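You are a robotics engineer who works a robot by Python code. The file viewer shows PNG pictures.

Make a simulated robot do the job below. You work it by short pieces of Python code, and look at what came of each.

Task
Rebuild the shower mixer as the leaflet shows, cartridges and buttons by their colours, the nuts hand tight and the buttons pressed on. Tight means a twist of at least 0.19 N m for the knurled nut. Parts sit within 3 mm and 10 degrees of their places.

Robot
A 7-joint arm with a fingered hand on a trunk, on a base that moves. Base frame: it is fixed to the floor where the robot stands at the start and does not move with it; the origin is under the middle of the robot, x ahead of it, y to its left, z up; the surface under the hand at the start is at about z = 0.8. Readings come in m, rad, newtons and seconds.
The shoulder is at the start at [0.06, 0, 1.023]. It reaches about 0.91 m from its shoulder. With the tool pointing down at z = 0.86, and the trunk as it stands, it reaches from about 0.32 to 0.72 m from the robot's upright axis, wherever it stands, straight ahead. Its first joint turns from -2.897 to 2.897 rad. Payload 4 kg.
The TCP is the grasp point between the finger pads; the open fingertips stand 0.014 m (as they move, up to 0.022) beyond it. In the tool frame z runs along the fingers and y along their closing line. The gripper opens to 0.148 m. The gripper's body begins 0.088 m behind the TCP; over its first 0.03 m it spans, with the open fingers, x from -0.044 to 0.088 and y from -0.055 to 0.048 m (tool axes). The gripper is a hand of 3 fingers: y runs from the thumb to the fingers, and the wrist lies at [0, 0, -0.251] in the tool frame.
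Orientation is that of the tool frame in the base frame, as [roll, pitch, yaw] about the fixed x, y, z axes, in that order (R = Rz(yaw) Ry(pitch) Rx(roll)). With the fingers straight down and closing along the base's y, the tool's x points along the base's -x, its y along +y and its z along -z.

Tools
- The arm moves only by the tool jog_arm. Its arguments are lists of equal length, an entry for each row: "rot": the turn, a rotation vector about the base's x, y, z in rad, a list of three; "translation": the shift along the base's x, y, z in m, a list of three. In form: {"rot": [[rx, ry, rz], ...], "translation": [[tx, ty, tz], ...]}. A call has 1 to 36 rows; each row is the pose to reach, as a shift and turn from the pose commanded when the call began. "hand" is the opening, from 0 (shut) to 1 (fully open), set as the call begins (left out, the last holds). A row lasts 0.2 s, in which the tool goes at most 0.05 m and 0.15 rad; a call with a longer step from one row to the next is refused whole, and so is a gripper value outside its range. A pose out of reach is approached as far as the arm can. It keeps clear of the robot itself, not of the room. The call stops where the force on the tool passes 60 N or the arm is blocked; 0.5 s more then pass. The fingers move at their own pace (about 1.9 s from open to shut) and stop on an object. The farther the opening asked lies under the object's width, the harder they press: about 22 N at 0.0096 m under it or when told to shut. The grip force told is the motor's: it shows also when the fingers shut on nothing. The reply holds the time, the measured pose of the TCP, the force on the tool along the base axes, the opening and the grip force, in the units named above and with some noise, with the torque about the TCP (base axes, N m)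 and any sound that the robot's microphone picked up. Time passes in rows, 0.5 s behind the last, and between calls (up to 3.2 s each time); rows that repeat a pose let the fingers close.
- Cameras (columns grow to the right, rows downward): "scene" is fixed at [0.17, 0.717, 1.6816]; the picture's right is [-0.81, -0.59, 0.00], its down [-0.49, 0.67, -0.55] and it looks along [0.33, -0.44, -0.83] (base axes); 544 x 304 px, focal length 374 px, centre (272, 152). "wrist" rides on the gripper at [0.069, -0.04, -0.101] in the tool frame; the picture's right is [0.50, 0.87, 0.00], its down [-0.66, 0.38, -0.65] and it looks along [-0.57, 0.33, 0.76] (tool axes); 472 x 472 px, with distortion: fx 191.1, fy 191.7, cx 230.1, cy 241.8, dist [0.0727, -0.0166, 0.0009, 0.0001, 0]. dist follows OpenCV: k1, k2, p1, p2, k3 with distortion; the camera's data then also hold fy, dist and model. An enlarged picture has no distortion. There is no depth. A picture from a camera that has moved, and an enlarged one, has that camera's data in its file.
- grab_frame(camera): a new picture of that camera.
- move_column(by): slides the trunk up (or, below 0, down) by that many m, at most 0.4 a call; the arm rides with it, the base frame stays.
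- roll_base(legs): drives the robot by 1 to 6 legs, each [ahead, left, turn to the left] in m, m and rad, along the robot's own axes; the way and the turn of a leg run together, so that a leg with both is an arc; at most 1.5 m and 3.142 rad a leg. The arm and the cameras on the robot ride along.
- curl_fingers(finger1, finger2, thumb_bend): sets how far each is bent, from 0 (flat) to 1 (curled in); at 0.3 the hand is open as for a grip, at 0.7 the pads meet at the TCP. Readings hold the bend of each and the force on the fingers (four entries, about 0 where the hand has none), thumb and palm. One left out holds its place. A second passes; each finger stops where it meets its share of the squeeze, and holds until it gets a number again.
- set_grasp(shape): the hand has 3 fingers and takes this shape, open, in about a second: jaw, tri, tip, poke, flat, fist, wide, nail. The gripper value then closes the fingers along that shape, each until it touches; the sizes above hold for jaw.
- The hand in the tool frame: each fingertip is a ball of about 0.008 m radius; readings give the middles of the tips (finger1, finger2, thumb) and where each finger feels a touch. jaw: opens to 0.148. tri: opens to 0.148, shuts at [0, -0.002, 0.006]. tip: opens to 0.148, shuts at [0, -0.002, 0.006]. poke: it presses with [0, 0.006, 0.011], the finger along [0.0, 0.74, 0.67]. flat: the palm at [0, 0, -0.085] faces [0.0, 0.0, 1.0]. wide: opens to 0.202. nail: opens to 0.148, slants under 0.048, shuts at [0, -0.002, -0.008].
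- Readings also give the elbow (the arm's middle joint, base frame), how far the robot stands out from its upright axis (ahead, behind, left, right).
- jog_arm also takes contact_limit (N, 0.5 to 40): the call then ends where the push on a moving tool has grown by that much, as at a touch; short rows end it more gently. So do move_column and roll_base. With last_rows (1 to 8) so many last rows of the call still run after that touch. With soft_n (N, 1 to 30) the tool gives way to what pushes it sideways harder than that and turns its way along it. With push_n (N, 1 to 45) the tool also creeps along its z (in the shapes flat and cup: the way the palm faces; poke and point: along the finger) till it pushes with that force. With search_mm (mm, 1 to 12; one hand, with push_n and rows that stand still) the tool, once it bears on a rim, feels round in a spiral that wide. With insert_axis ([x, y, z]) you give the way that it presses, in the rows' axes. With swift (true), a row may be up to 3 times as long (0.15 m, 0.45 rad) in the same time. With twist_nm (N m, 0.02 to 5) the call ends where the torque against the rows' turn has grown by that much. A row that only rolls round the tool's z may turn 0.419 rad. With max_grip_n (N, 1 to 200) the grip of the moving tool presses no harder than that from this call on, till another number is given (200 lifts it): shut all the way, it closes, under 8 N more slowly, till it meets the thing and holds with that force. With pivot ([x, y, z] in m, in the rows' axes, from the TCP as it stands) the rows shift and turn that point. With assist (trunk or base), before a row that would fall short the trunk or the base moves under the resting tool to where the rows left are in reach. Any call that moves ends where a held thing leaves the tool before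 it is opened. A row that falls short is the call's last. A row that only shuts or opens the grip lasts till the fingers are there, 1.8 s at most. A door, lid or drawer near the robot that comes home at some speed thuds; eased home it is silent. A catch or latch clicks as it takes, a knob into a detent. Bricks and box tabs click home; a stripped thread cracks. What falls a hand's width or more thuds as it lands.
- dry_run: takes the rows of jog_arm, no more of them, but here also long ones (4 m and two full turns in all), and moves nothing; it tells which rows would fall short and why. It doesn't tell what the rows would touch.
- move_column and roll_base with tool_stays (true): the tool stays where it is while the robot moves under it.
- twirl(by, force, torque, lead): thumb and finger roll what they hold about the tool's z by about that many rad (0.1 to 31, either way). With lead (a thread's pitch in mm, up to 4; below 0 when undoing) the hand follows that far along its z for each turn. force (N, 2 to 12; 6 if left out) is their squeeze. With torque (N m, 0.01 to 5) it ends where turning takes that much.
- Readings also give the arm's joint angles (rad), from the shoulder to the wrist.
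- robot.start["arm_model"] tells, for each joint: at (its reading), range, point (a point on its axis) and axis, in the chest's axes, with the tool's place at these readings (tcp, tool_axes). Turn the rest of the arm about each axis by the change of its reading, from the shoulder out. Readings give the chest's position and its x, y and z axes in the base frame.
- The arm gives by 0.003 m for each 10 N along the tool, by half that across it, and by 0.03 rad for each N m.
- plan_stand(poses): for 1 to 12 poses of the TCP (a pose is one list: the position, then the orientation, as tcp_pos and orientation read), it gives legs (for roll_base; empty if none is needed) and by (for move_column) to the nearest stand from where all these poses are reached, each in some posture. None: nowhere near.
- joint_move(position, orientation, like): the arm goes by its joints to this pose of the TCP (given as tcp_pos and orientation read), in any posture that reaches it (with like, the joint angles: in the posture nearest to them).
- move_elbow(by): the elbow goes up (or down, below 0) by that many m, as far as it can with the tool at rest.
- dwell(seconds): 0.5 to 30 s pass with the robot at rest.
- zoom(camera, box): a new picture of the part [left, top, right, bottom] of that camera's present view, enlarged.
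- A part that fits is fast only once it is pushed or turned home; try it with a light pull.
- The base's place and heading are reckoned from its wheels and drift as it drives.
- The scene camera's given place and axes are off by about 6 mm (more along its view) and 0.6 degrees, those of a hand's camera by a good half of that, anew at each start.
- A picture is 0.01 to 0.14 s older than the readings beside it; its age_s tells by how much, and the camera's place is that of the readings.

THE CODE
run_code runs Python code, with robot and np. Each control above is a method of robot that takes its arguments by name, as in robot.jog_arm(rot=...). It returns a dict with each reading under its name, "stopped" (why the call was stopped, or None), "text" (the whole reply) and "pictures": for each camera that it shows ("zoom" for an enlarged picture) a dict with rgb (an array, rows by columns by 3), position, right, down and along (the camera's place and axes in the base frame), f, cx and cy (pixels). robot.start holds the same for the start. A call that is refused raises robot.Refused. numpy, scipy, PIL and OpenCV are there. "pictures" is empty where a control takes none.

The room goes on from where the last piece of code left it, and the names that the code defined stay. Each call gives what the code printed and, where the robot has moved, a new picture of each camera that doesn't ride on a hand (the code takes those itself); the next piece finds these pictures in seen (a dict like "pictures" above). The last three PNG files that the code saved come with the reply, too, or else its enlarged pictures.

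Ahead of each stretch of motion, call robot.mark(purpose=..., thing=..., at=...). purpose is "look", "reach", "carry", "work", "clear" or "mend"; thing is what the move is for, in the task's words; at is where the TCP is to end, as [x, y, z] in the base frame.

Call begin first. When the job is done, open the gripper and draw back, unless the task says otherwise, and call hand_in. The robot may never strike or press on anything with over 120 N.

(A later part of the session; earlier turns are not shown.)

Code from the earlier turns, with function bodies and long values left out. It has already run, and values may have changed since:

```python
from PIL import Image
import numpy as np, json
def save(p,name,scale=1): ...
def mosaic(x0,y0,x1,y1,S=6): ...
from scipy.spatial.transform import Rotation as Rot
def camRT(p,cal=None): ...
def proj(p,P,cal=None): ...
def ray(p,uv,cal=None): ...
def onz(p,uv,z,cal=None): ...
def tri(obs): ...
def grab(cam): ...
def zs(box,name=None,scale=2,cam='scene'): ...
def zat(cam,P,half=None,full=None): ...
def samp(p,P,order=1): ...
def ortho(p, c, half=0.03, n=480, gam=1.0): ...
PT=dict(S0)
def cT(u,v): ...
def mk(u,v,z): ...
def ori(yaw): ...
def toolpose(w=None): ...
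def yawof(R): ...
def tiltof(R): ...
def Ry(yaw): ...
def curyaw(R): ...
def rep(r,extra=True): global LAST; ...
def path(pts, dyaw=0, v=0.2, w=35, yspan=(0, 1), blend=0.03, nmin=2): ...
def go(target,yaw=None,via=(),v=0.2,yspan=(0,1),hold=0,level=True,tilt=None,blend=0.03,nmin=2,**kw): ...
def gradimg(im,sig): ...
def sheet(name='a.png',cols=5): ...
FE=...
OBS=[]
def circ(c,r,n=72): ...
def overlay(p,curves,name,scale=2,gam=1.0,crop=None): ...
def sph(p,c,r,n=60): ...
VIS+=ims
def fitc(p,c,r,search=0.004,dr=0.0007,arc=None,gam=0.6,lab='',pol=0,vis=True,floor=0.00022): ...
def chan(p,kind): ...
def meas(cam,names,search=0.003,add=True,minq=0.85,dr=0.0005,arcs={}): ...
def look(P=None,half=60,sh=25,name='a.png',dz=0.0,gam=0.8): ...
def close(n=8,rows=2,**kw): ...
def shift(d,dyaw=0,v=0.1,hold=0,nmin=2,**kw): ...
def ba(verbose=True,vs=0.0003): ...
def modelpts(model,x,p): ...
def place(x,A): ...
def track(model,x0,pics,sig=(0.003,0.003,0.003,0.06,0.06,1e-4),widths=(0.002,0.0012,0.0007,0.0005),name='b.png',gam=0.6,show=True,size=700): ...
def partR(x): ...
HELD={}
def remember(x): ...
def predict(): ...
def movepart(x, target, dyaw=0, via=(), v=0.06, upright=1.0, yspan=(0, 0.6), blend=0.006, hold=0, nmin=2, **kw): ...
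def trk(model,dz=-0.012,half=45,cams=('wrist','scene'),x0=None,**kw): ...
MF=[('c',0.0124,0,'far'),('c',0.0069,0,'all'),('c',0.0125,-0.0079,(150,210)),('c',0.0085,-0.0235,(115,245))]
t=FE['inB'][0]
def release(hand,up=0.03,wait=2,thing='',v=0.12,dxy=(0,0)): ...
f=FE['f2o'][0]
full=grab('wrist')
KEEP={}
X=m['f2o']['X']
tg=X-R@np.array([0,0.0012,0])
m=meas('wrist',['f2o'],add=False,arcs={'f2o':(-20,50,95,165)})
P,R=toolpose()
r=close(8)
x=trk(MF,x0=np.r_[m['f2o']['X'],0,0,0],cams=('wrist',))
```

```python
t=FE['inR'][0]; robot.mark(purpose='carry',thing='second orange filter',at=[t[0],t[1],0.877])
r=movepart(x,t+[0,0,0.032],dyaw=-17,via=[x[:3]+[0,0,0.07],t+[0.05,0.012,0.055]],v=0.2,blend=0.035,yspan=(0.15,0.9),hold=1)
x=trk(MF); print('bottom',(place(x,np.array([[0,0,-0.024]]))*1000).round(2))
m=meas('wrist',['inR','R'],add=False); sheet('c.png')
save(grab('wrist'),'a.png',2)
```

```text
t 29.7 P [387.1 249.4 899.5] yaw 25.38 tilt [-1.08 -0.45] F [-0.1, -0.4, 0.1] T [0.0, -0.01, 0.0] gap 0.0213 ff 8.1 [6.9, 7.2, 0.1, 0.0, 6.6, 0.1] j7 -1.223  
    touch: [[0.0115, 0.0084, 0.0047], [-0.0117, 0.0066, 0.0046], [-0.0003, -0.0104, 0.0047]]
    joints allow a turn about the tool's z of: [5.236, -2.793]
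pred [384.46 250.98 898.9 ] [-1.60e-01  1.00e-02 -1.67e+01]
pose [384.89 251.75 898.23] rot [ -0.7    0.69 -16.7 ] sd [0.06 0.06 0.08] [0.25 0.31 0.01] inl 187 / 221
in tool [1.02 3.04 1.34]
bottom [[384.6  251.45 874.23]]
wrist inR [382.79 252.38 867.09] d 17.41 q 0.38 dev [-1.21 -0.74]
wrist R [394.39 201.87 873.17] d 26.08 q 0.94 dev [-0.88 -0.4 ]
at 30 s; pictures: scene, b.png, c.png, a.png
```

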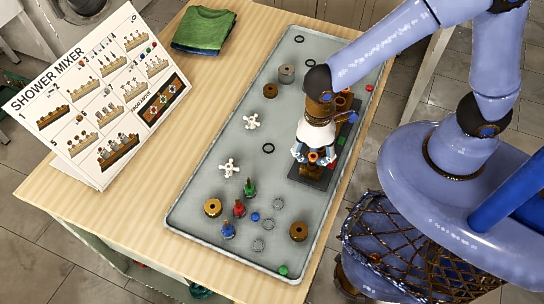

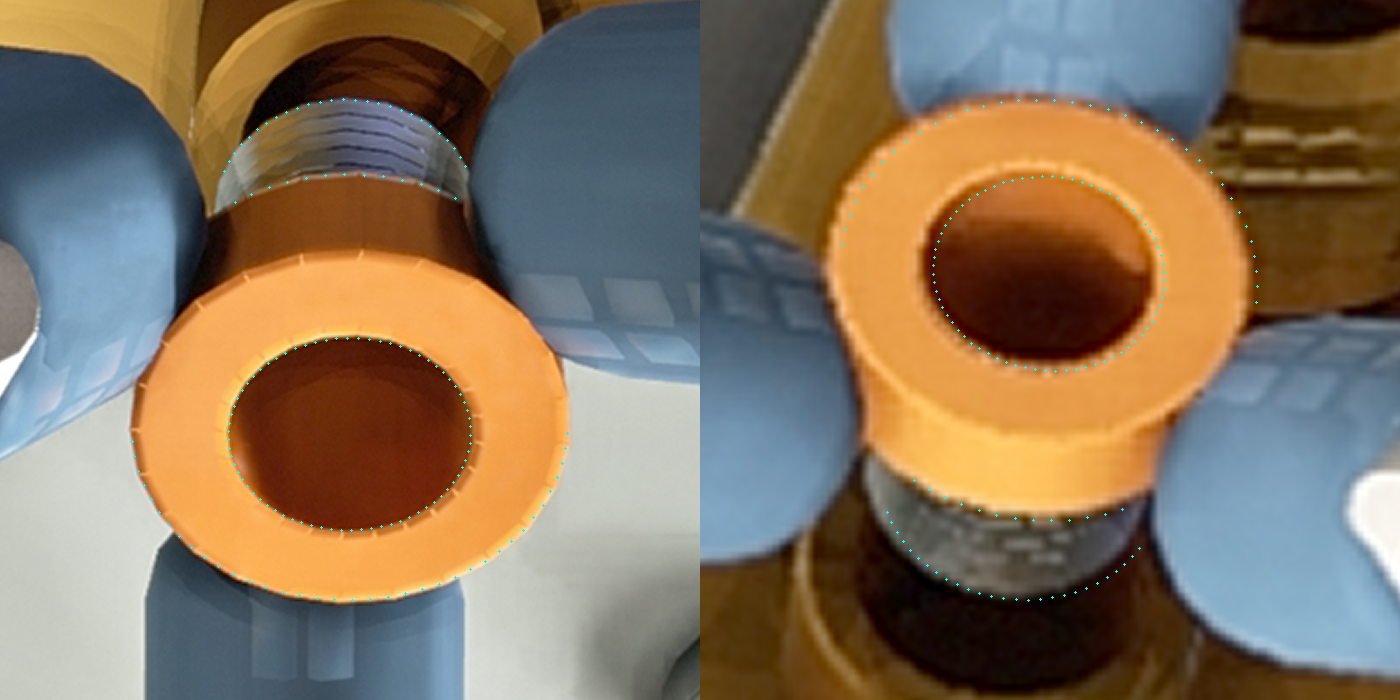

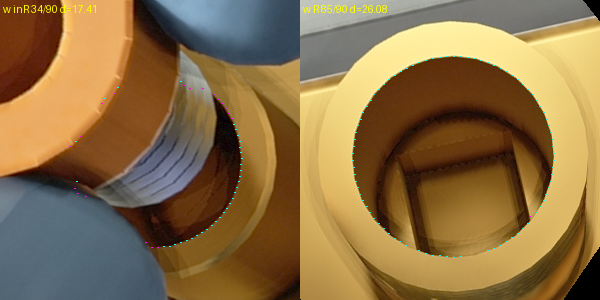

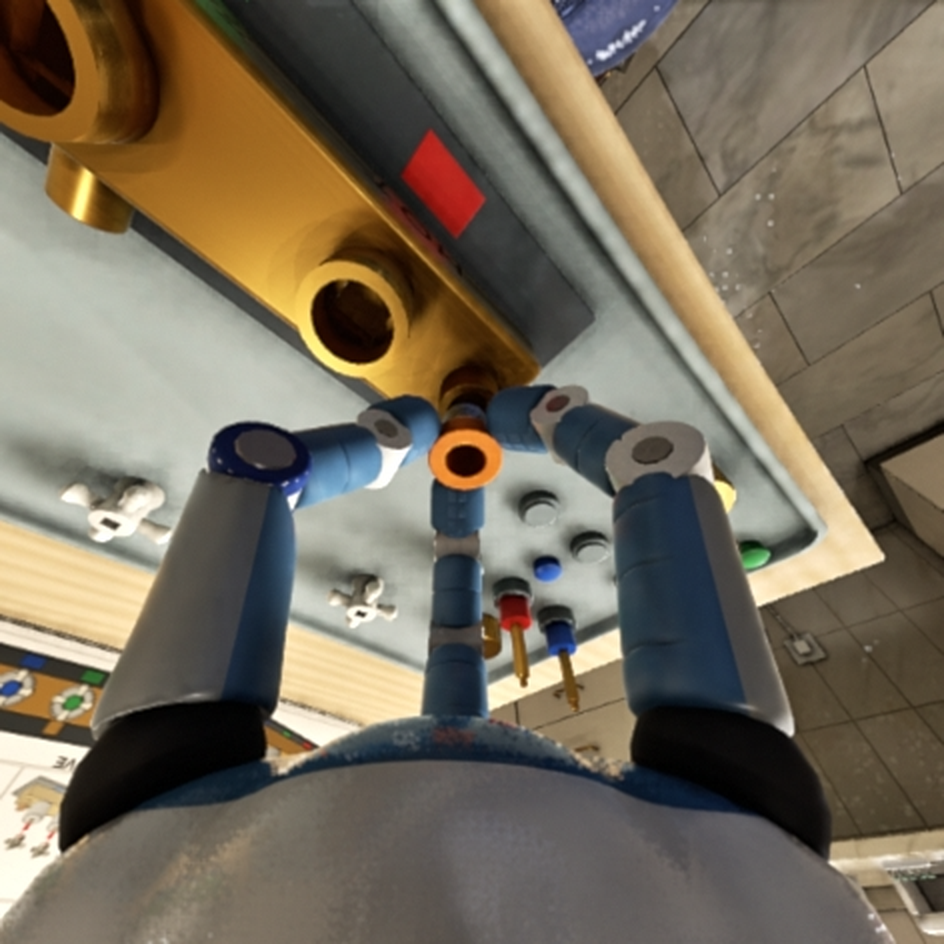

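```python
OBS.append(m['R']); ba()
VOFF=np.zeros(3)
def grab(cam):
    p=dict(robot.grab_frame(camera=cam)['pictures'][cam]); p['cam']=cam
    if cam=='wrist': p['position']=np.array(p['position'])+VOFF
    return p
def zs(box,name=None,scale=2,cam='scene'):
    p=dict(robot.zoom(camera=cam,box=[int(round(b)) for b in box])['pictures']['zoom']); p['cam']=cam
    if cam=='wrist': p['position']=np.array(p['position'])+VOFF
    if name: save(p,name,scale)
    return p
_rep=rep
def rep(r):
    VOFF[:]=0; return _rep(r)
def fixview(names,minq=0.45,add=False,**kw):
    VOFF[:]=0; m=meas('wrist',names,search=0.002,dr=0,add=False,**kw); ds=[];ws=[]
    for k,f in m.items():
        if f['q']>=minq: ds.append(f['X']-FE[k][0]); ws.append(f['q']**2)
    if ds: VOFF[:]=-np.average(ds,0,ws)
    print('VOFF',(VOFF*1000).round(2)); return m
def fixview(names,minq=0.45,**kw):
    VOFF[:]=0; m=meas('wrist',names,search=0.002,dr=0,add=False,**kw); ds=[];ws=[]
    for k,f in m.items():
        if f['q']>=minq: ds.append(f['X']-FE[k][0]); ws.append(f['q']**2)
    if ds: VOFF[:]=-np.average(np.array(ds),axis=0,weights=ws)
    print('VOFF',(VOFF*1000).round(2)); return m
fixview(['R','inR'],minq=0.38); VIS.clear()
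x=trk(MF); print('bottom',(place(x,np.array([[0,0,-0.024]]))*1000).round(2),FE['inR'][0])
```

```text
scene [0.3 2.6 2.4] [-0.05 -0.07 -0.19] wrist [1.89 1.74 1.5 ] +- [0.51 0.4  0.35] [-0.058 -0.123 -0.466] +- [0.123 0.138 0.095] tool [-1.04  2.79 -0.  ]
  B [431.89  35.88 873.18] d 26.04 sd [0.36 0.32] 0.48 res [0.06 0.05 0.04 0.03]
  G [413.28 118.88 873.18] d 26.04 sd [0.43 0.38] 0.48 res [0.04 0.02]
  R [394.64 202.12 873.18] d 26.04 sd [0.48 0.41] 0.48 res [0.02 0.01]
  f1o [ 434.11 -250.03  827.88] d 24.99 sd [0.29 0.3 ] 0.72 res [0.   0.01 0.03]
  f2o [605.77 307.11 827.88] d 24.99 sd [0.44 0.48] 0.72 res [0.01 0.  ]
  inB [443.21 -14.94 867.25] d 18.11 sd [0.32 0.31] 0.55 res [0.01 0.02 0.02]
  inR [383.26 253.04 867.25] d 18.11 sd [0.56 0.51] 0.55 res [0.]
  nutA [645.35  78.84 826.58] d 13.21 sd [0.46 0.48] 0.74 res [0.04 0.03]
  nutB [525.2  483.15 826.58] d 13.21 sd [0.68 0.62] 0.74 res [0.]
  nutC [317.42 405.84 826.58] d 13.21 sd [0.81 1.43] 0.74 res [0.]
  slA [ 487.32 -134.22  846.88] d 13.35 sd [0.33 0.41] 0.59 res [0.02 0.01]
  slB [641.48  -2.22 846.88] d 13.35 sd [0.41 0.46] 0.59 res [0.05 0.02]
  slC [557.33 -13.47 846.88] d 13.35 sd [0.33 0.38] 0.59 res [0.02 0.01]
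rms mm 0.026 view shifts [0.18 0.06 0.03 0.25 0.21 0.05 0.06]
wrist R [394.55 202.09 873.18] d 26.04 q 0.94 dev [-0.09 -0.03]
wrist inR [383.   252.85 867.25] d 18.11 q 0.46 dev [-0.25 -0.19]
VOFF [ 0.12  0.06 -0.  ]
pred [385.01 251.8  898.23] [ -0.7    0.69 -16.7 ]
pose [384.91 251.83 898.48] rot [ -0.51   0.53 -16.7 ] sd [0.04 0.04 0.06] [0.22 0.23 0.01] inl 278 / 284
in tool [1.11 3.11 1.1 ]
bottom [[384.69 251.62 874.48]] [0.38325508 0.25303966 0.86725083]
at 30 s; pictures: b.png
```

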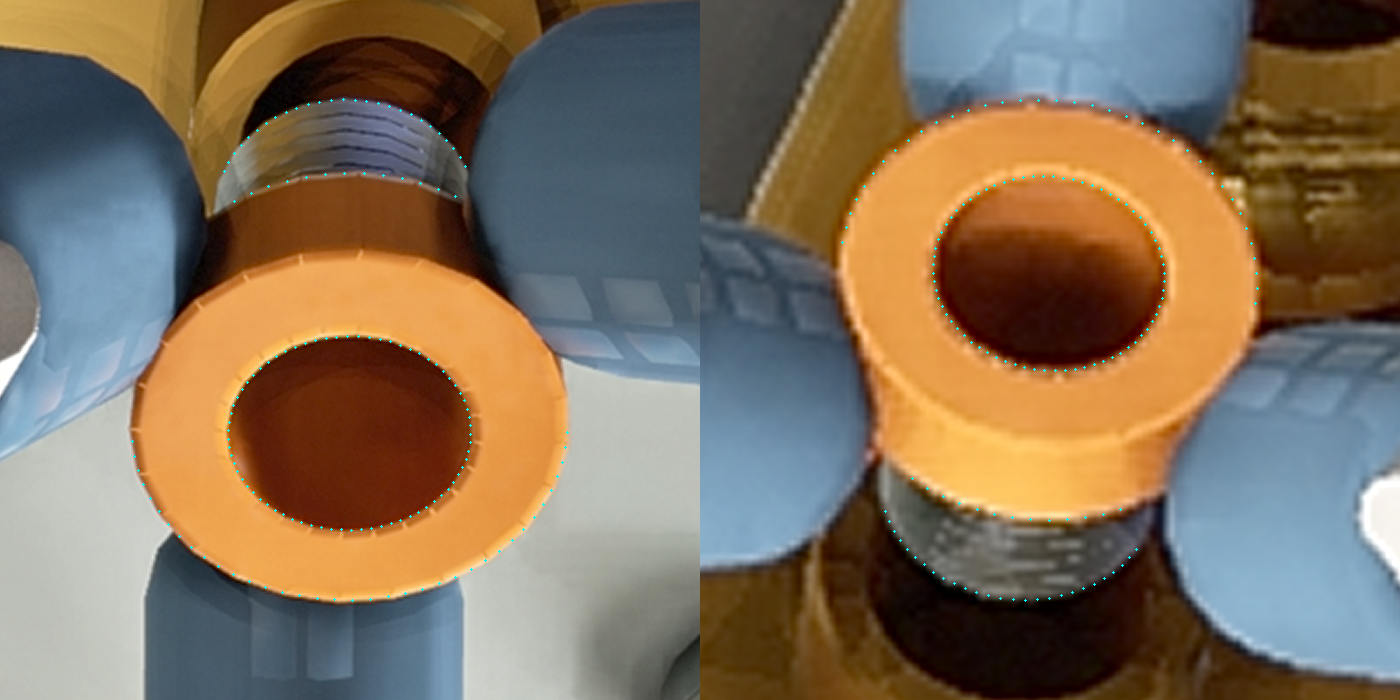

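```python
t=FE['inR'][0]; xb=x.copy(); xb[:2]=place(x,np.array([[0,0,-0.02]]))[0,:2]
r=movepart(xb,t+[0,0,0.0065],via=[t+[0,0,0.028]],v=0.025,contact_limit=3,blend=0.001,upright=0)
x=predict(); print((x[:3]*1000).round(1))
_=look(sh=30,dz=-0.01)
```

```text
t 31.7 P [387.2 252.  876.2] yaw 25.38 tilt [-1.15 -0.43] F [-1.6, -1.1, 1.2] T [0.0, 0.02, -0.04] gap 0.021 ff 8.0 [7.7, 6.3, 0.0, 0.0, 5.7, 0.0] j7 -1.204 STOP: stopped in row 6: the force on the tool changed by as much as was asked; the commanded pose now lies on the row's line, as far along as the tool got
    touch: [[0.0124, 0.0084, 0.0064], [-0.0098, 0.0071, 0.0058], [-0.0002, -0.0098, 0.0059]]
    joints allow a turn about the tool's z of: [5.236, -2.618]
    stopped in row 6: the force on the tool changed by as much as was asked; the commanded pose now lies on the row's line, as far along as the tool got
[384.9 254.3 875.1]
at 32 s; pictures: scene, a.png
```

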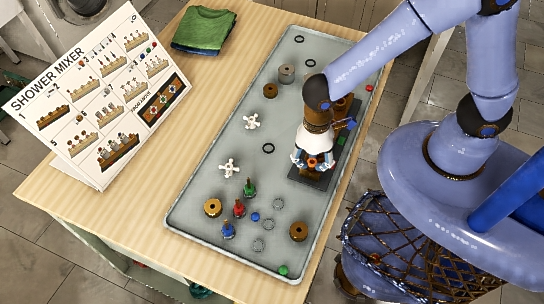

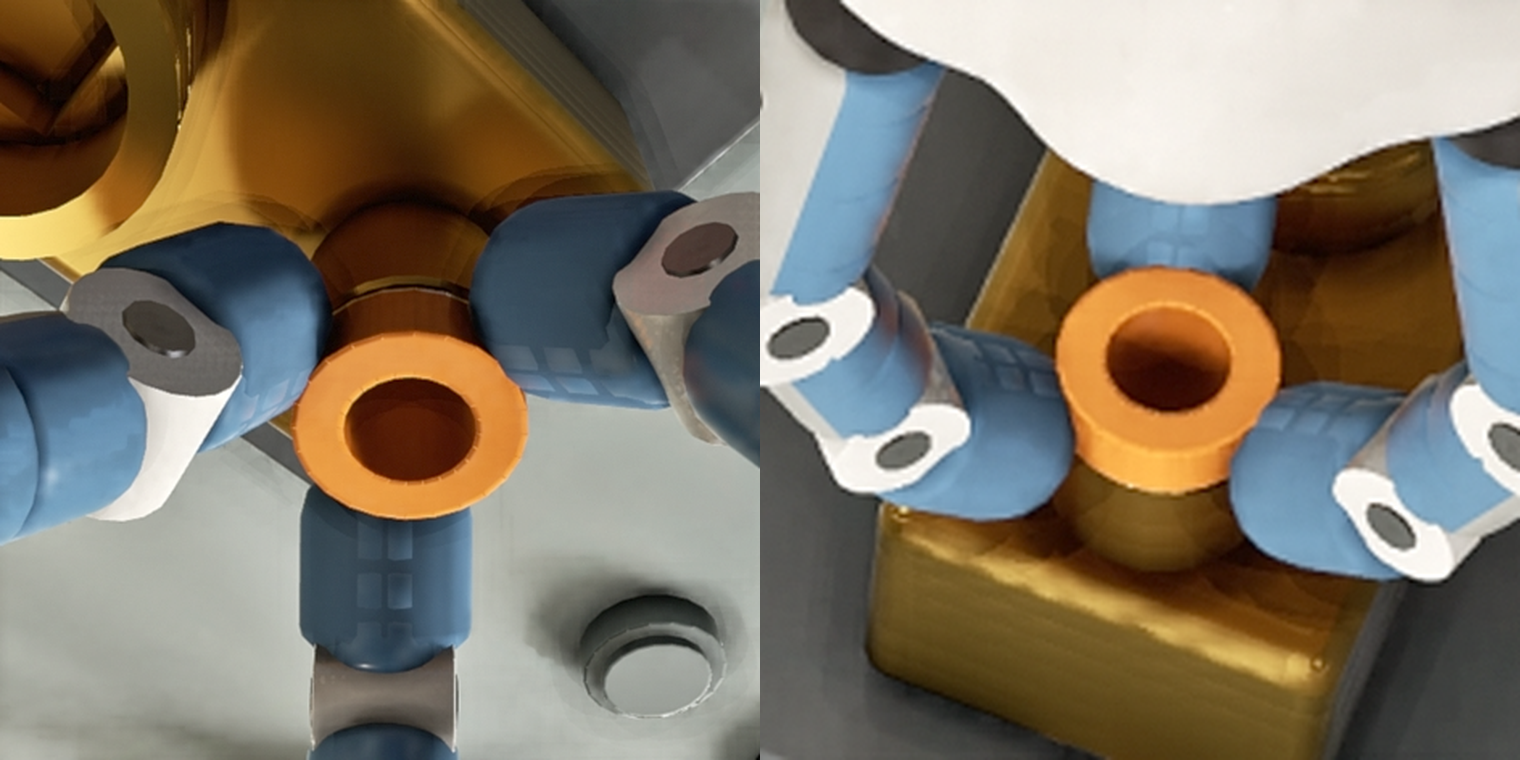

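```python
kc=KEEP['cart']; ks=KEEP['s_cart']
CP={}
for k,a,b in (('cG',(790,523),(602,92)),('cR',(760,707),(401,458)),('cB',(738,829),(187,852))):
    X,e=tri([(kc,np.array(a)/2),(PT,(330+b[0]/3,950+b[1]/3))]); CP[k]=X; print(k,(X*1000).round(1),e)
for k,b in (('cG',(619,252)),('cR',(428,610)),('cB',(224,988))):
    for z in (0.832,0.834,0.836): print(k,z,(onz(PT,(330+b[0]/3,950+b[1]/3),z)*1000).round(1))
release(0.27,0.04,thing='second orange filter')
ks=zat('scene',[0.47,0.446,0.84],50)
for k in CP:
    c=CP[k].copy(); c[2]=0.834; VIS.append(Image.fromarray(ortho(ks,c,0.02,480)))
sheet('a.png',3)
```

```text
cG [480.2 391.3 883.6] [0.02, 0.02]
cR [467.2 449.8 883.7] [0.09, 0.09]
cB [454.1 508.4 883.6] [0.03, 0.03]
cG 0.832 [482.3 389.1 832. ]
cG 0.834 [481.6 389.8 834. ]
cG 0.836 [480.8 390.6 836. ]
cR 0.832 [469.  448.1 832. ]
cR 0.834 [468.3 448.7 834. ]
cR 0.836 [467.6 449.4 836. ]
cB 0.832 [456.1 506.7 832. ]
cB 0.834 [455.5 507.2 834. ]
cB 0.836 [454.8 507.7 836. ]
t 33.8 P [386.9 252.  915.1] yaw 25.35 tilt [-0.99 -0.36] F [0.6, 0.0, -0.6] T [-0.06, 0.02, -0.02] gap 0.039 ff 0.0 [0.0, 0.0, 0.1, 0.1, 0.0, 0.0] j7 -1.227  
    joints allow a turn about the tool's z of: [4.363, -2.793]
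at 34 s; pictures: scene, a.png
```

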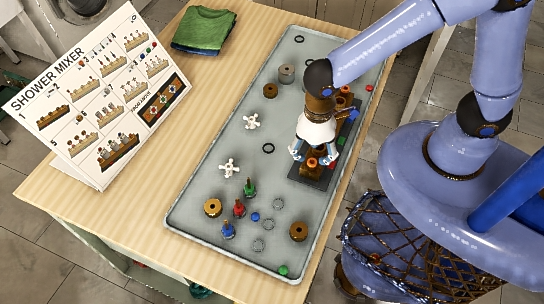

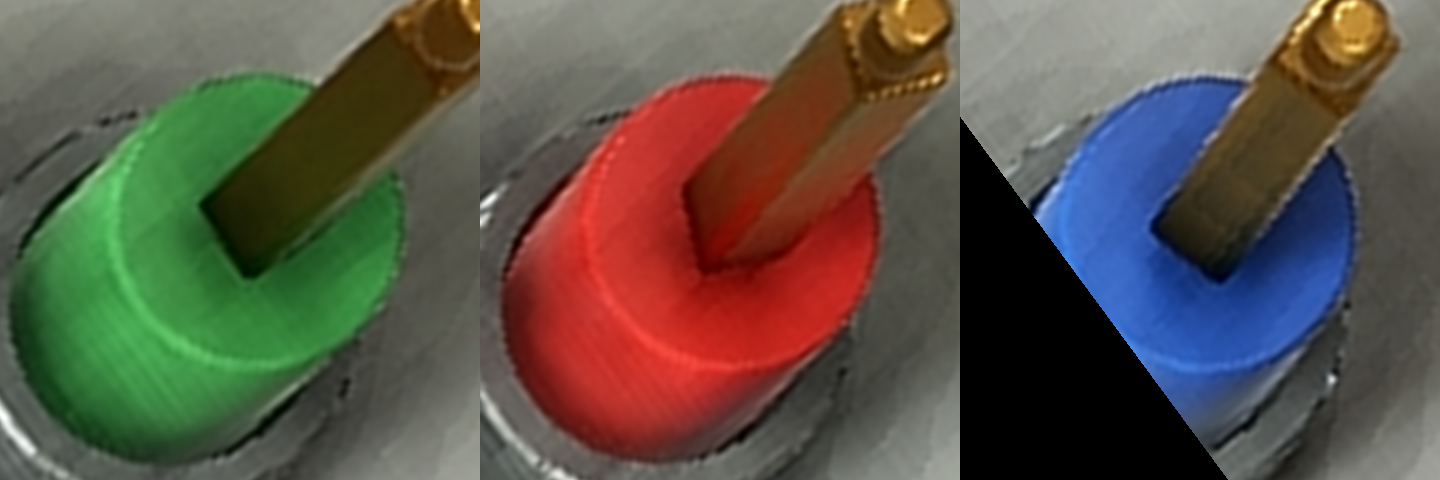

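```python
m=meas('wrist',['R','G'],minq=0.8); VIS.clear()
fixview(['R']); VIS.clear()
c=FE['R'][0]; p=zat('wrist',c-[0,0,0.008],55); KEEP['R']=p
BY=np.radians(12.63)
def sq(c,a,yaw,n=12):
    k=np.array([[1,1],[-1,1],[-1,-1],[1,-1],[1,1]])*a/2; pts=np.vstack([np.linspace(k[i],k[i+1],n) for i in range(4)])
    return np.array(c)+np.c_[pts,np.zeros(len(pts))]@Rot.from_rotvec([0,0,yaw]).as_matrix().T
overlay(p,[circ(c,0.013),circ(c-[0,0,0.018],0.013),sq(c-[0,0,0.018],0.016,BY),sq(c-[0,0,0.024],0.016,BY)],'a.png',2,0.45)
c=CP['cG'].copy(); c[2]=0.8375
def cartcurves(c,yaw): return [circ(c,0.0125),sq(c,0.0075,yaw),sq(c+[0,0,0.040],0.0075,yaw),circ(c+[0,0,0.046],0.0025,20),circ(c-[0,0,0.020],0.0125)]
overlay(kc,cartcurves(c,np.radians(33.9))+cartcurves(np.r_[CP['cR'][:2],0.8375],np.radians(11.7)),'b.png',2,0.8)
p=zat('scene',c+[0,0,0.015],22); overlay(p,cartcurves(c,np.radians(33.9)),'c.png',2,0.8)
```

```text
wrist R [394.86 202.13 873.18] d 26.2 q 0.97 dev [0.22 0.01]
wrist G [413.61 118.37 873.18] d 26.24 q 0.53 dev [ 0.33 -0.52]
wrist R [394.86 202.13 873.18] d 26.21 q 0.97 dev [0.22 0.01]
VOFF [-0.22 -0.01 -0.  ]
at 34 s; pictures: a.png, b.png, c.png
```

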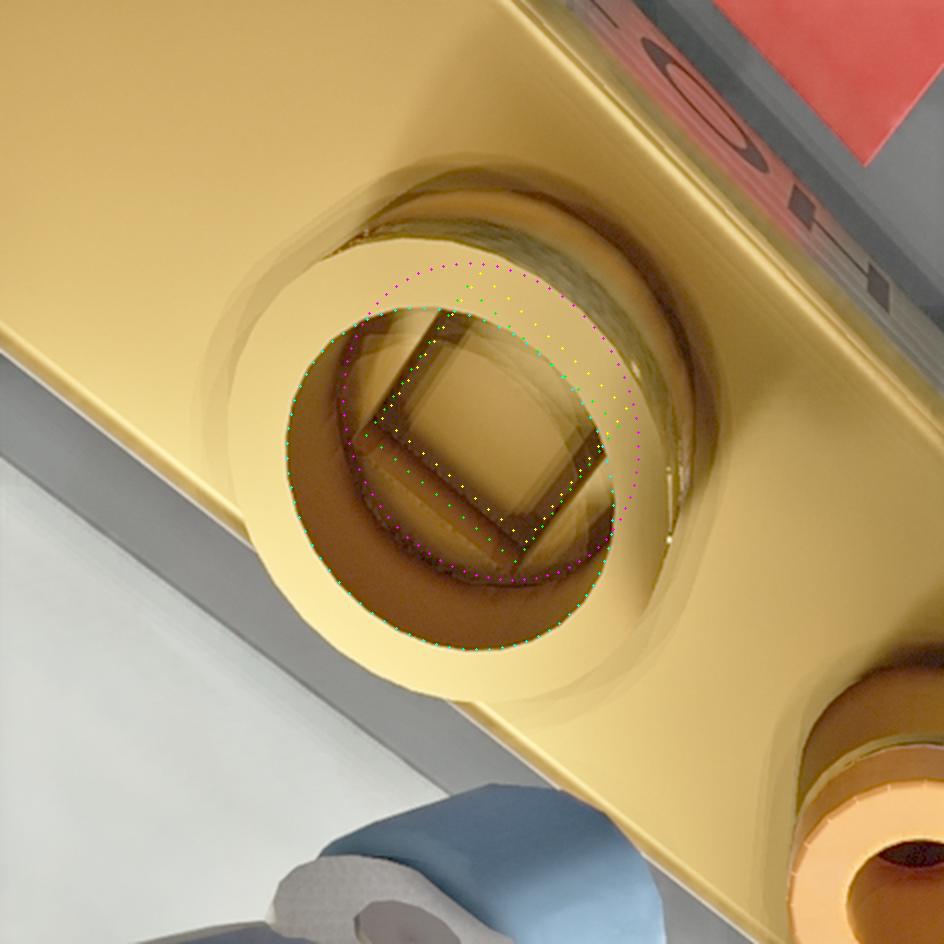

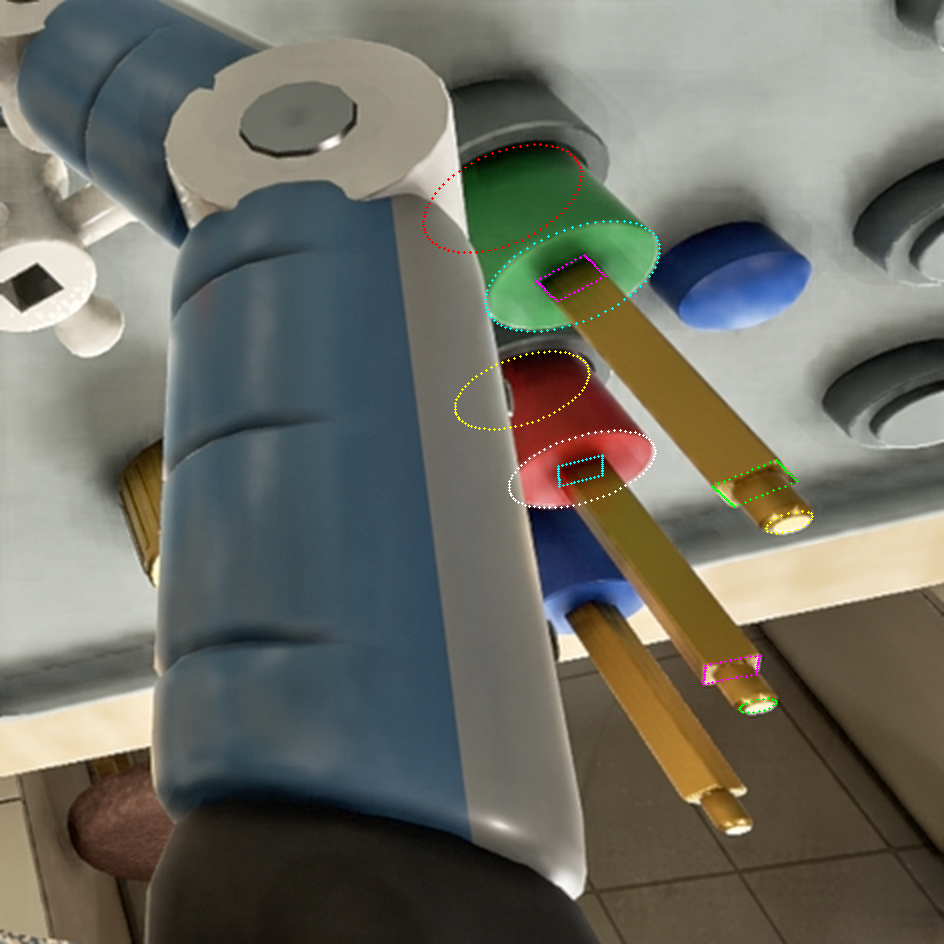

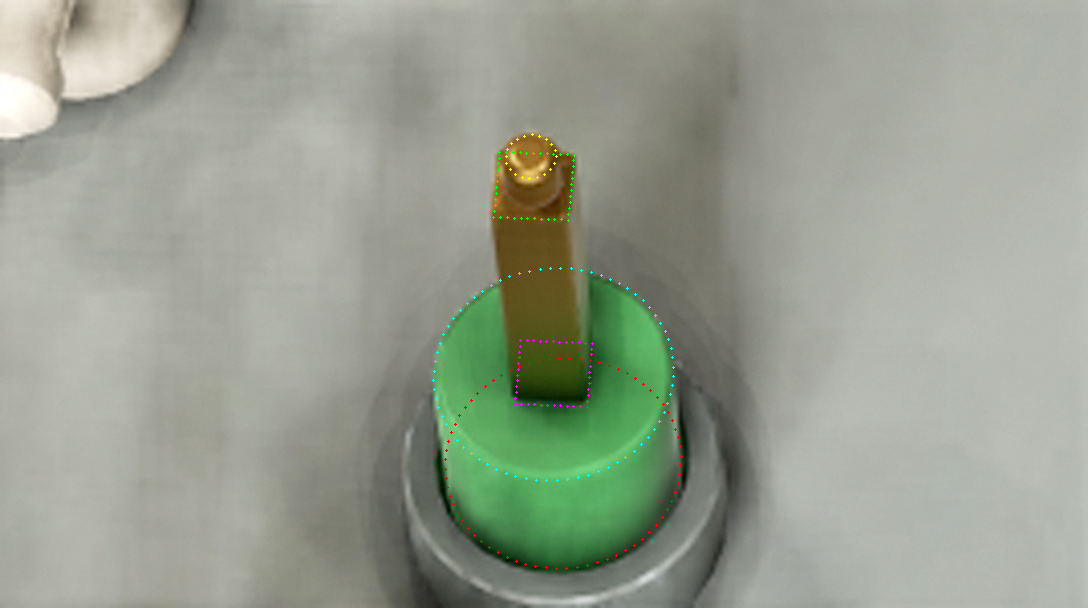

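```python
_modelpts=modelpts
def modelpts(model,x,p):
    Rm=partR(x).as_matrix(); cam=Rm.T@(camRT(p)[1]-x[:3]); out=[]
    for m in model:
        if m[0]!='b': out.append(m); continue
        a,z0,z1,fl=m[1]/2,m[2],m[3],m[4]
        K=np.array([[a,-a],[a,a],[-a,a],[-a,-a]]); Nn=np.array([[1,0],[0,1],[-1,0],[0,-1]])
        vis=[(cam[:2]-Nn[i]*a)@Nn[i]>0.002 for i in range(4)]
        for i in range(4):
            p0,p1=K[i],K[(i+1)%4]
            if 'b' in fl and vis[i]: out.append(('l',np.r_[p0,z0],np.r_[p1,z0]))
            if 't' in fl and (vis[i] or 'T' in fl): out.append(('l',np.r_[p0,z1],np.r_[p1,z1]))
            if 'v' in fl and (vis[i]!=vis[i-1] or ('V' in fl and vis[i])): out.append(('l',np.r_[p0,z0],np.r_[p0,z1]))
    return _modelpts(out,x,p)
MC=[('c',0.0124,0,(-100,-25)),('c',0.0124,0,(25,100)),('c',0.0123,0,'near'),('b',0.0075,0,0.039,'btv'),('c',0.0024,0.045,'far'),('s',0.0125,-0.018,-0.001)]
CY={'cG':33.9,'cR':11.7,'cB':52.5}
def reach_cart(k,name,yaw,via):
    c=CP[k]; robot.mark(purpose='reach',thing=name+' cartridge',at=[c[0],c[1],0.8405])
    off=Ry(yaw)@np.array([0.0007,0.0022,0]); h=np.r_[c[:2]-off[:2],0.875]
    r=go(h,yaw=yaw,via=list(via)+[np.r_[h[:2],0.925]],hold=1,yspan=(0,0.7),blend=0.015)
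    x0=np.r_[c[:2],0.8385,0,0,np.radians(CY[k])]
    return trk(MC,dz=0.015,half=60,x0=x0,cams=('wrist',),sig=(0.002,0.002,0.0007,0.01,0.01,0.06))
x=reach_cart('cB','blue',42.6,[])
save(grab('wrist'),'a.png',2)
```

```text
t 35.8 P [455.8 506.4 876.6] yaw 42.36 tilt [-0.44  0.15] F [0.1, -0.8, 0.1] T [-0.02, 0.01, 0.02] gap 0.0389 ff 0.0 [0.1, 0.0, 0.0, 0.1, 0.0, 0.0] j7 -1.227  
    joints allow a turn about the tool's z of: [4.538, -1.92]
pred [454.1  508.41 838.5 ] [ 0.   0.  52.5]
pose [455.18 507.03 837.32] rot [-0.61  0.25 53.84] sd [0.06 0.18 0.35] [0.2  0.11 0.86] inl 137 / 177
in tool [-0.12  0.58 39.3 ]
at 36 s; pictures: scene, b.png, a.png
```

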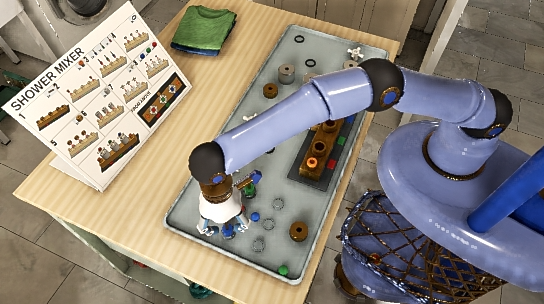

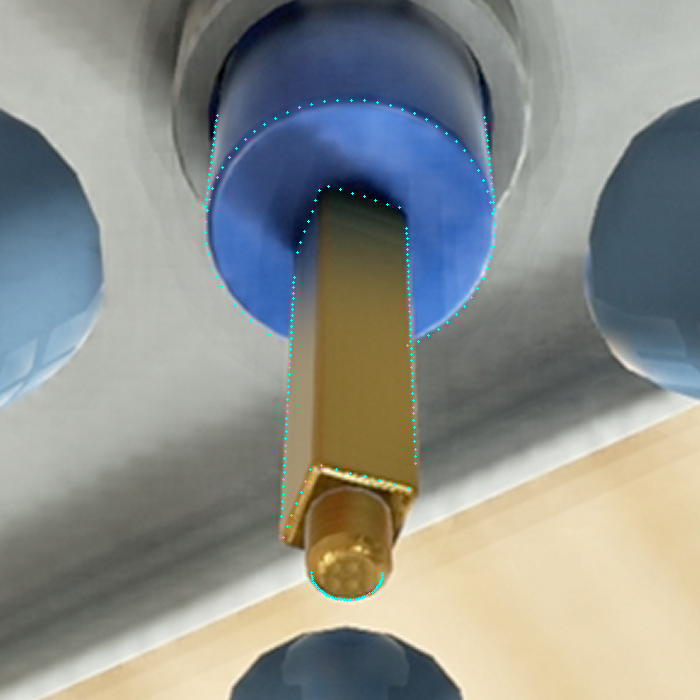

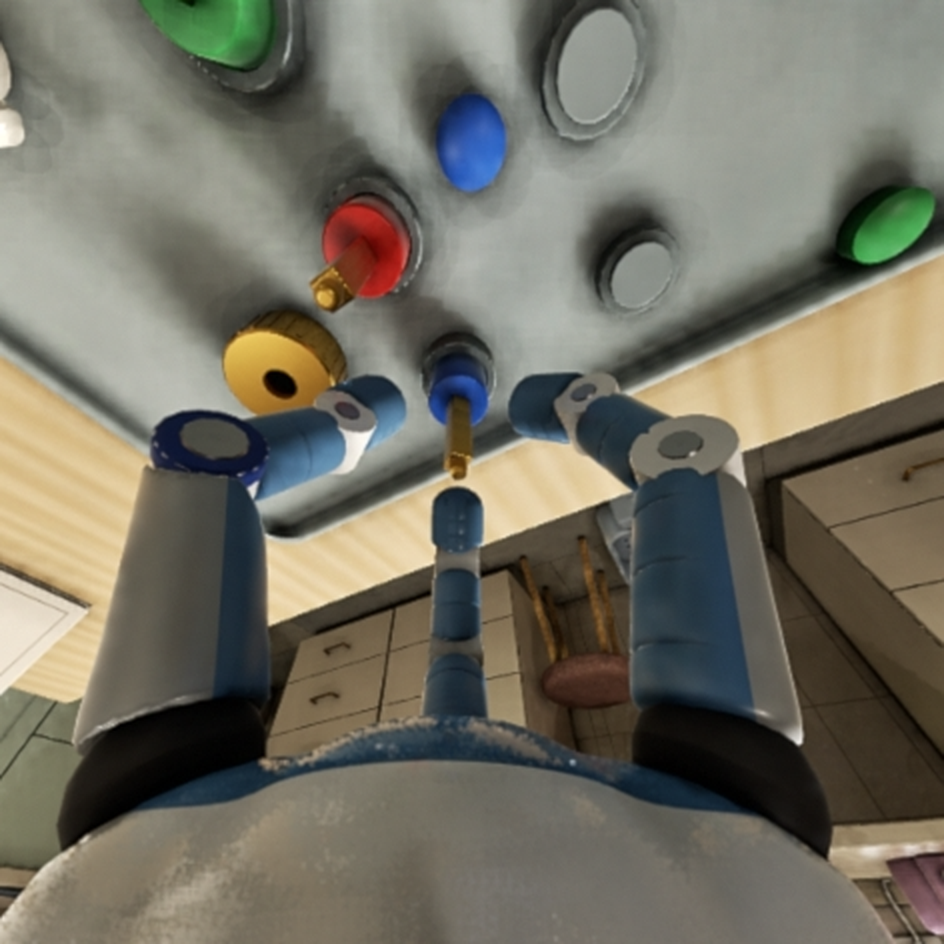

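```python
full=grab('wrist'); KEEP['bB']=zat('wrist',[0.427,0.437,0.81],40,full); KEEP['bG']=zat('wrist',[0.295,0.503,0.81],40,full)
meas('wrist',['nutB'],minq=0.8); VIS.clear()
def grip_at(X,z,off=(0.0007,0.0022),n=10,v=0.07,**kw):
    P,R=toolpose(); tg=np.array(X[:3])-R@np.array([off[0],off[1],0]); tg[2]=z
    r=go(tg,via=[[tg[0],tg[1],(2*P[2]+z)/3]],v=v,blend=0.005,**kw)
    if r['stopped']: return r
    r=close(n); print(r['fingertips']); return r
xb=x.copy()
grip_at(x,0.8400)
x=trk(MC,dz=0.015,half=70,x0=xb,cams=('wrist',),sig=(0.002,0.002,0.001,0.03,0.03,0.06))
```

```text
wrist nutB [525.85 482.34 826.58] d 13.45 q 0.98 dev [ 0.65 -0.82]
t 36.9 P [458.1 507.7 839. ] yaw 42.44 tilt [0.26 0.01] F [0.4, -0.1, 0.3] T [-0.02, -0.02, -0.01] gap 0.0389 ff 0.0 [0.0, 0.0, 0.0, 0.1, 0.1, 0.1] j7 -1.215  
    joints allow a turn about the tool's z of: [4.712, -1.92]
t 38.4 P [457.9 507.7 839.2] yaw 42.44 tilt [ 0.23 -0.01] F [-1.1, 0.0, -0.1] T [-0.01, 0.03, -0.01] gap 0.0196 ff 6.8 [7.7, 5.5, 0.0, 0.0, 6.2, 0.0] j7 -1.215  
    mean force: [-0.34, -0.11, 0.08]
    touch: [[0.0104, 0.0068, 0.006], [-0.0109, 0.0077, 0.0058], [0.0004, -0.0123, 0.0054]]
    joints allow a turn about the tool's z of: [4.712, -1.92]
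[[0.0154, 0.0086, 0.0059], [-0.016, 0.0089, 0.0061], [0.0002, -0.0173, 0.0058]]
pred [455.18 507.03 837.32] [-0.61  0.25 53.84]
pose [457.35 509.38 835.69] rot [ 0.2   0.68 51.32] sd [0.08 0.22 0.29] [0.29 0.15 0.83] inl 139 / 184
in tool [-0.76  1.62  3.5 ]
at 38 s; pictures: scene, b.png
```

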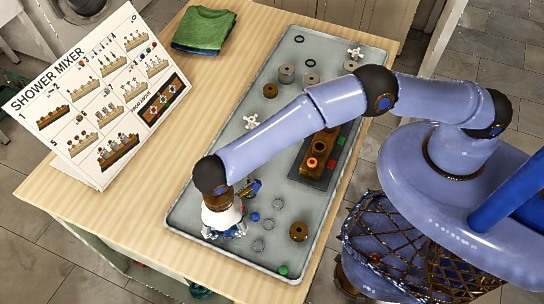

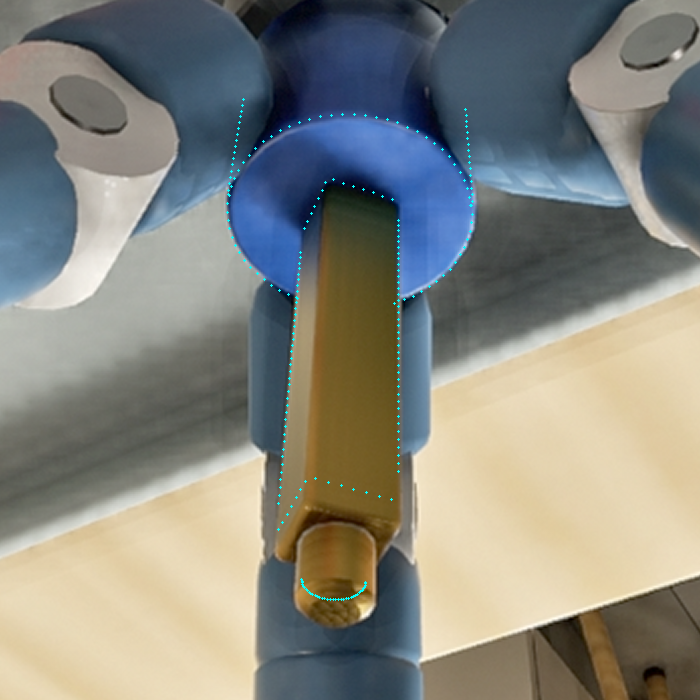

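```python
t=FE['B'][0]; robot.mark(purpose='carry',thing='blue cartridge',at=[t[0],t[1],0.887])
x[2]=0.8375; x[3:5]=0; x[5]=np.radians(53); remember(x)
r=movepart(x,t+[0,0,0.042],dyaw=12.63-53,via=[x[:3]+[0,0,0.105],t+[0.004,0.05,0.07]],v=0.2,blend=0.03,yspan=(0.2,0.9),hold=1)
fixview(['B','G'],minq=0.4); sheet('c.png')
a,b=look(P=predict()[:3]+[0,0,-0.003],half=75,sh=45)
```

```text
t 41.8 P [431.   32.7 916.2] yaw 1.9 tilt [ 0.07 -0.17] F [-0.1, 0.0, -0.1] T [0.02, -0.02, -0.03] gap 0.0194 ff 6.3 [7.7, 6.8, 0.0, 0.0, 7.0, 0.0] j7 -1.494  
    touch: [[0.0113, 0.0062, 0.006], [-0.0105, 0.0065, 0.0063], [0.0, -0.0104, 0.0061]]
    joints allow a turn about the tool's z of: [4.538, -1.396]
wrist B [432.09  35.28 873.18] d 26.04 q 0.44 dev [ 0.2 -0.6]
wrist G [415.54 119.75 873.18] d 26.04 q 0.33 dev [2.26 0.86]
VOFF [-0.2  0.6 -0. ]
at 42 s; pictures: scene, c.png, a.png
```

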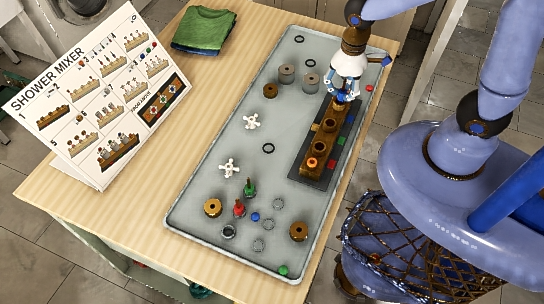

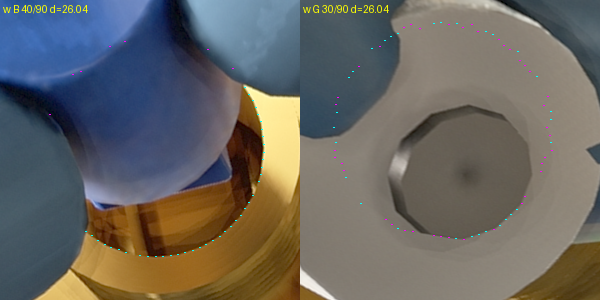

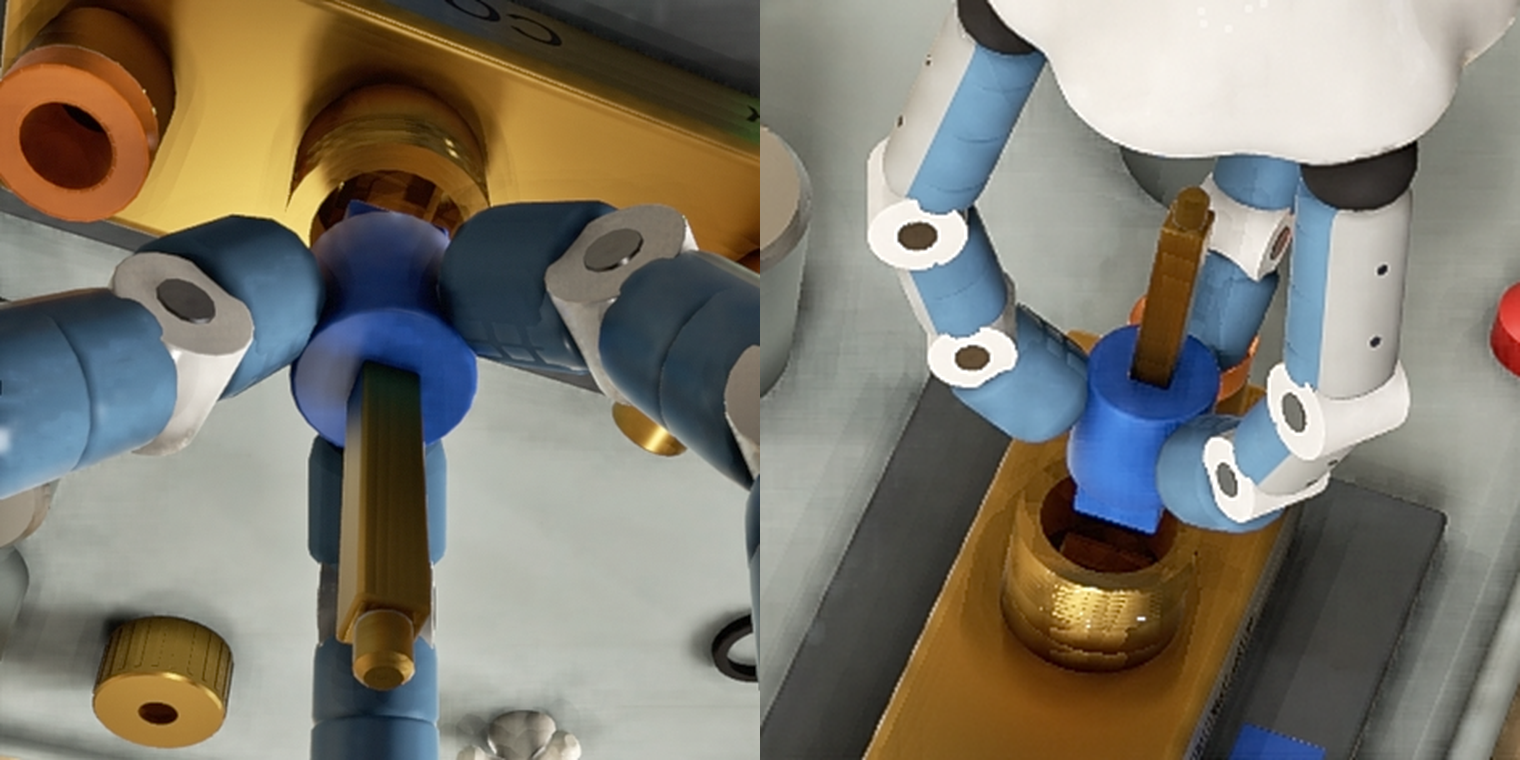

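```python
def LA(u,v): return np.array([u,v])*472/760
def LB(u,v): return np.array([(u-760)*304/760+120,v*304/760])
X,e=tri([(a,LA(383,673)),(b,LB(1192,196))]); print('pin',(X*1000).round(1),e)
X,e=tri([(a,LA(385,378)),(b,LB(1153,371))]); print('top',(X*1000).round(1),e)
def mkMC(r=0.0123,hs=0.040,hp=0.046,hb=0.028,hf=0.035,sa=0.0075,fa=0.016):
    return [('c',r,0,(-100,-25)),('c',r,0,(25,100)),('c',r-0.0001,0,'near'),('b',sa,0,hs,'btv'),('c',0.0026,hp-0.0003,'far'),('c',r,-hb,(135,225)),('b',fa,-hf,-hb,'b')]
x0=np.r_[X,0,0,np.radians(12.6)]
pics=[zat('wrist',X+[0,0,0.006],58),zat('scene',X)]
x=track(mkMC(),x0,pics,sig=(0.002,0.002,0.002,0.03,0.03,0.06),widths=(0.0012,0.0008,0.0005),size=800)
```

```text
pin [430.5  35.1 959.9] [0.16, 0.16]
top [430.2  34.3 913.7] [0.57, 0.57]
pose [430.39  34.55 914.29] rot [-0.43 -0.28 12.58] sd [0.05 0.04 0.06] [0.08 0.09 0.56] inl 269 / 344
at 42 s; pictures: b.png
```

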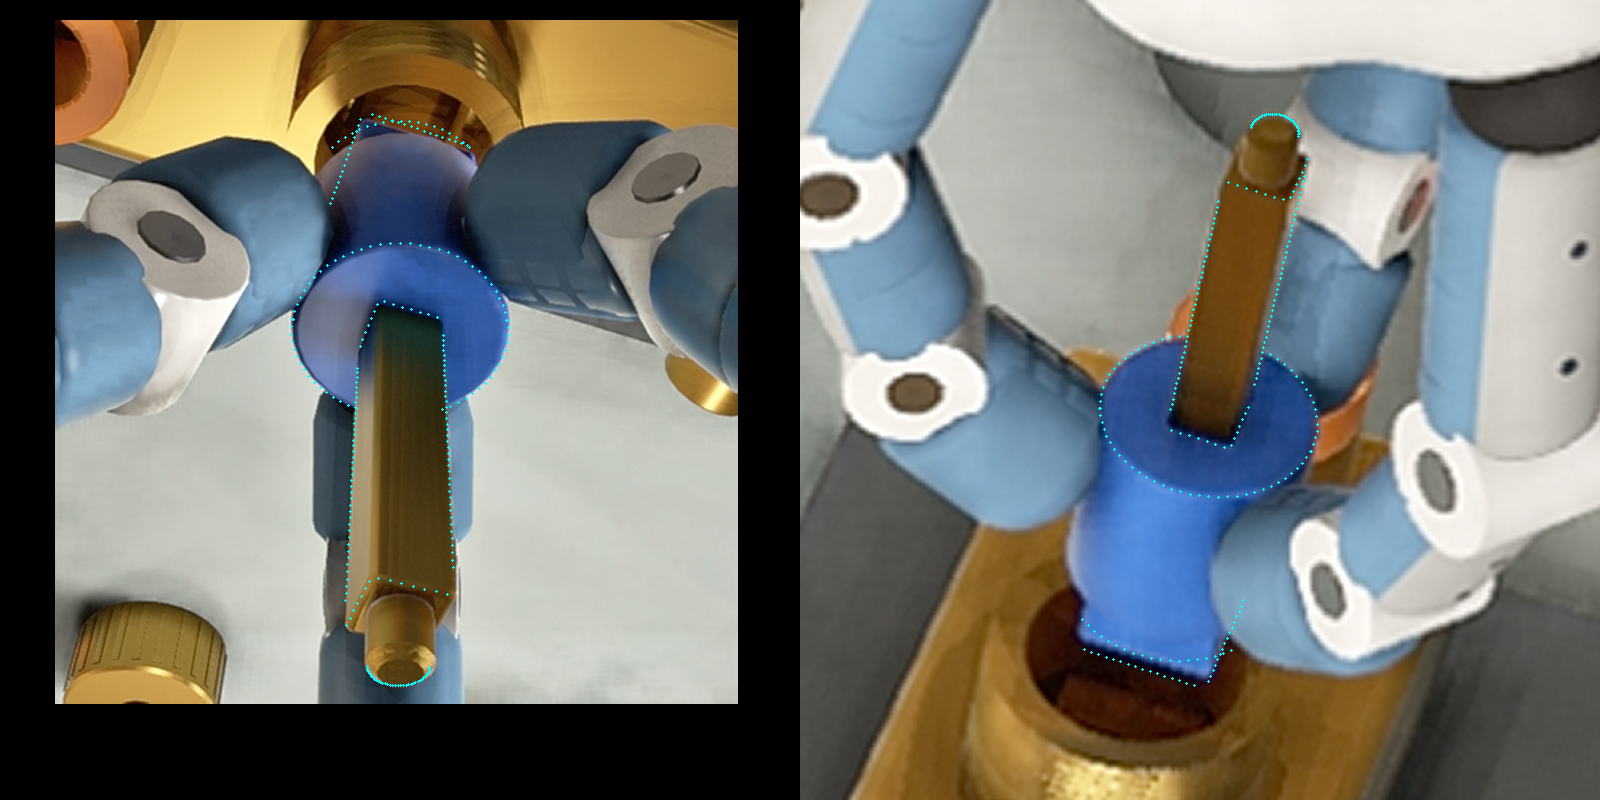

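```python
MC=mkMC(hb=0.024,hf=0.0335,sa=0.0074)
x=track(MC,x,pics,sig=(0.002,0.002,0.002,0.03,0.03,0.06),widths=(0.0008,0.0005),size=800); remember(x); print(HELD['p'])
t=FE['B'][0]; xb=x.copy(); xb[:2]=place(x,np.array([[0,0,-0.026]]))[0,:2]; print(xb[:3]-t)
r=movepart(xb,t+[0,0,0.007],dyaw=12.63-np.degrees(x[5]),via=[t+[0,0,0.036]],v=0.025,contact_limit=3,blend=0.001,upright=0,yspan=(0,0.15))
x=predict(); print((x[:3]*1000).round(1),(x[2]-t[2])*1000)
_=look(sh=35,dz=-0.002)
```

```text
pose [430.27  34.43 914.23] rot [-0.7  -0.03 11.19] sd [0.04 0.04 0.06] [0.08 0.08 0.56] inl 300 / 372
[0.00044927 0.0011771  0.00191454]
[-0.00160877 -0.00177334  0.04104789]
t 43.8 P [432.6  35.6 890.5] yaw 3.22 tilt [-0.06 -0.17] F [0.3, -0.8, -1.0] T [-0.04, 0.01, 0.02] gap 0.0207 ff 8.2 [7.9, 7.8, 0.0, 0.0, 7.2, 0.1] j7 -1.503 STOP: stopped in row 7: the force on the tool changed by as much as was asked; the commanded pose now lies on the row's line, as far along as the tool got
    touch: [[0.0113, 0.0067, 0.0062], [-0.0109, 0.0071, 0.0054], [0.0001, -0.0112, 0.005]]
    joints allow a turn about the tool's z of: [5.585, -1.571]
    stopped in row 7: the force on the tool changed by as much as was asked; the commanded pose now lies on the row's line, as far along as the tool got
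[432.1  36.8 888.6] 15.395542791517446
at 44 s; pictures: scene, b.png, a.png
```

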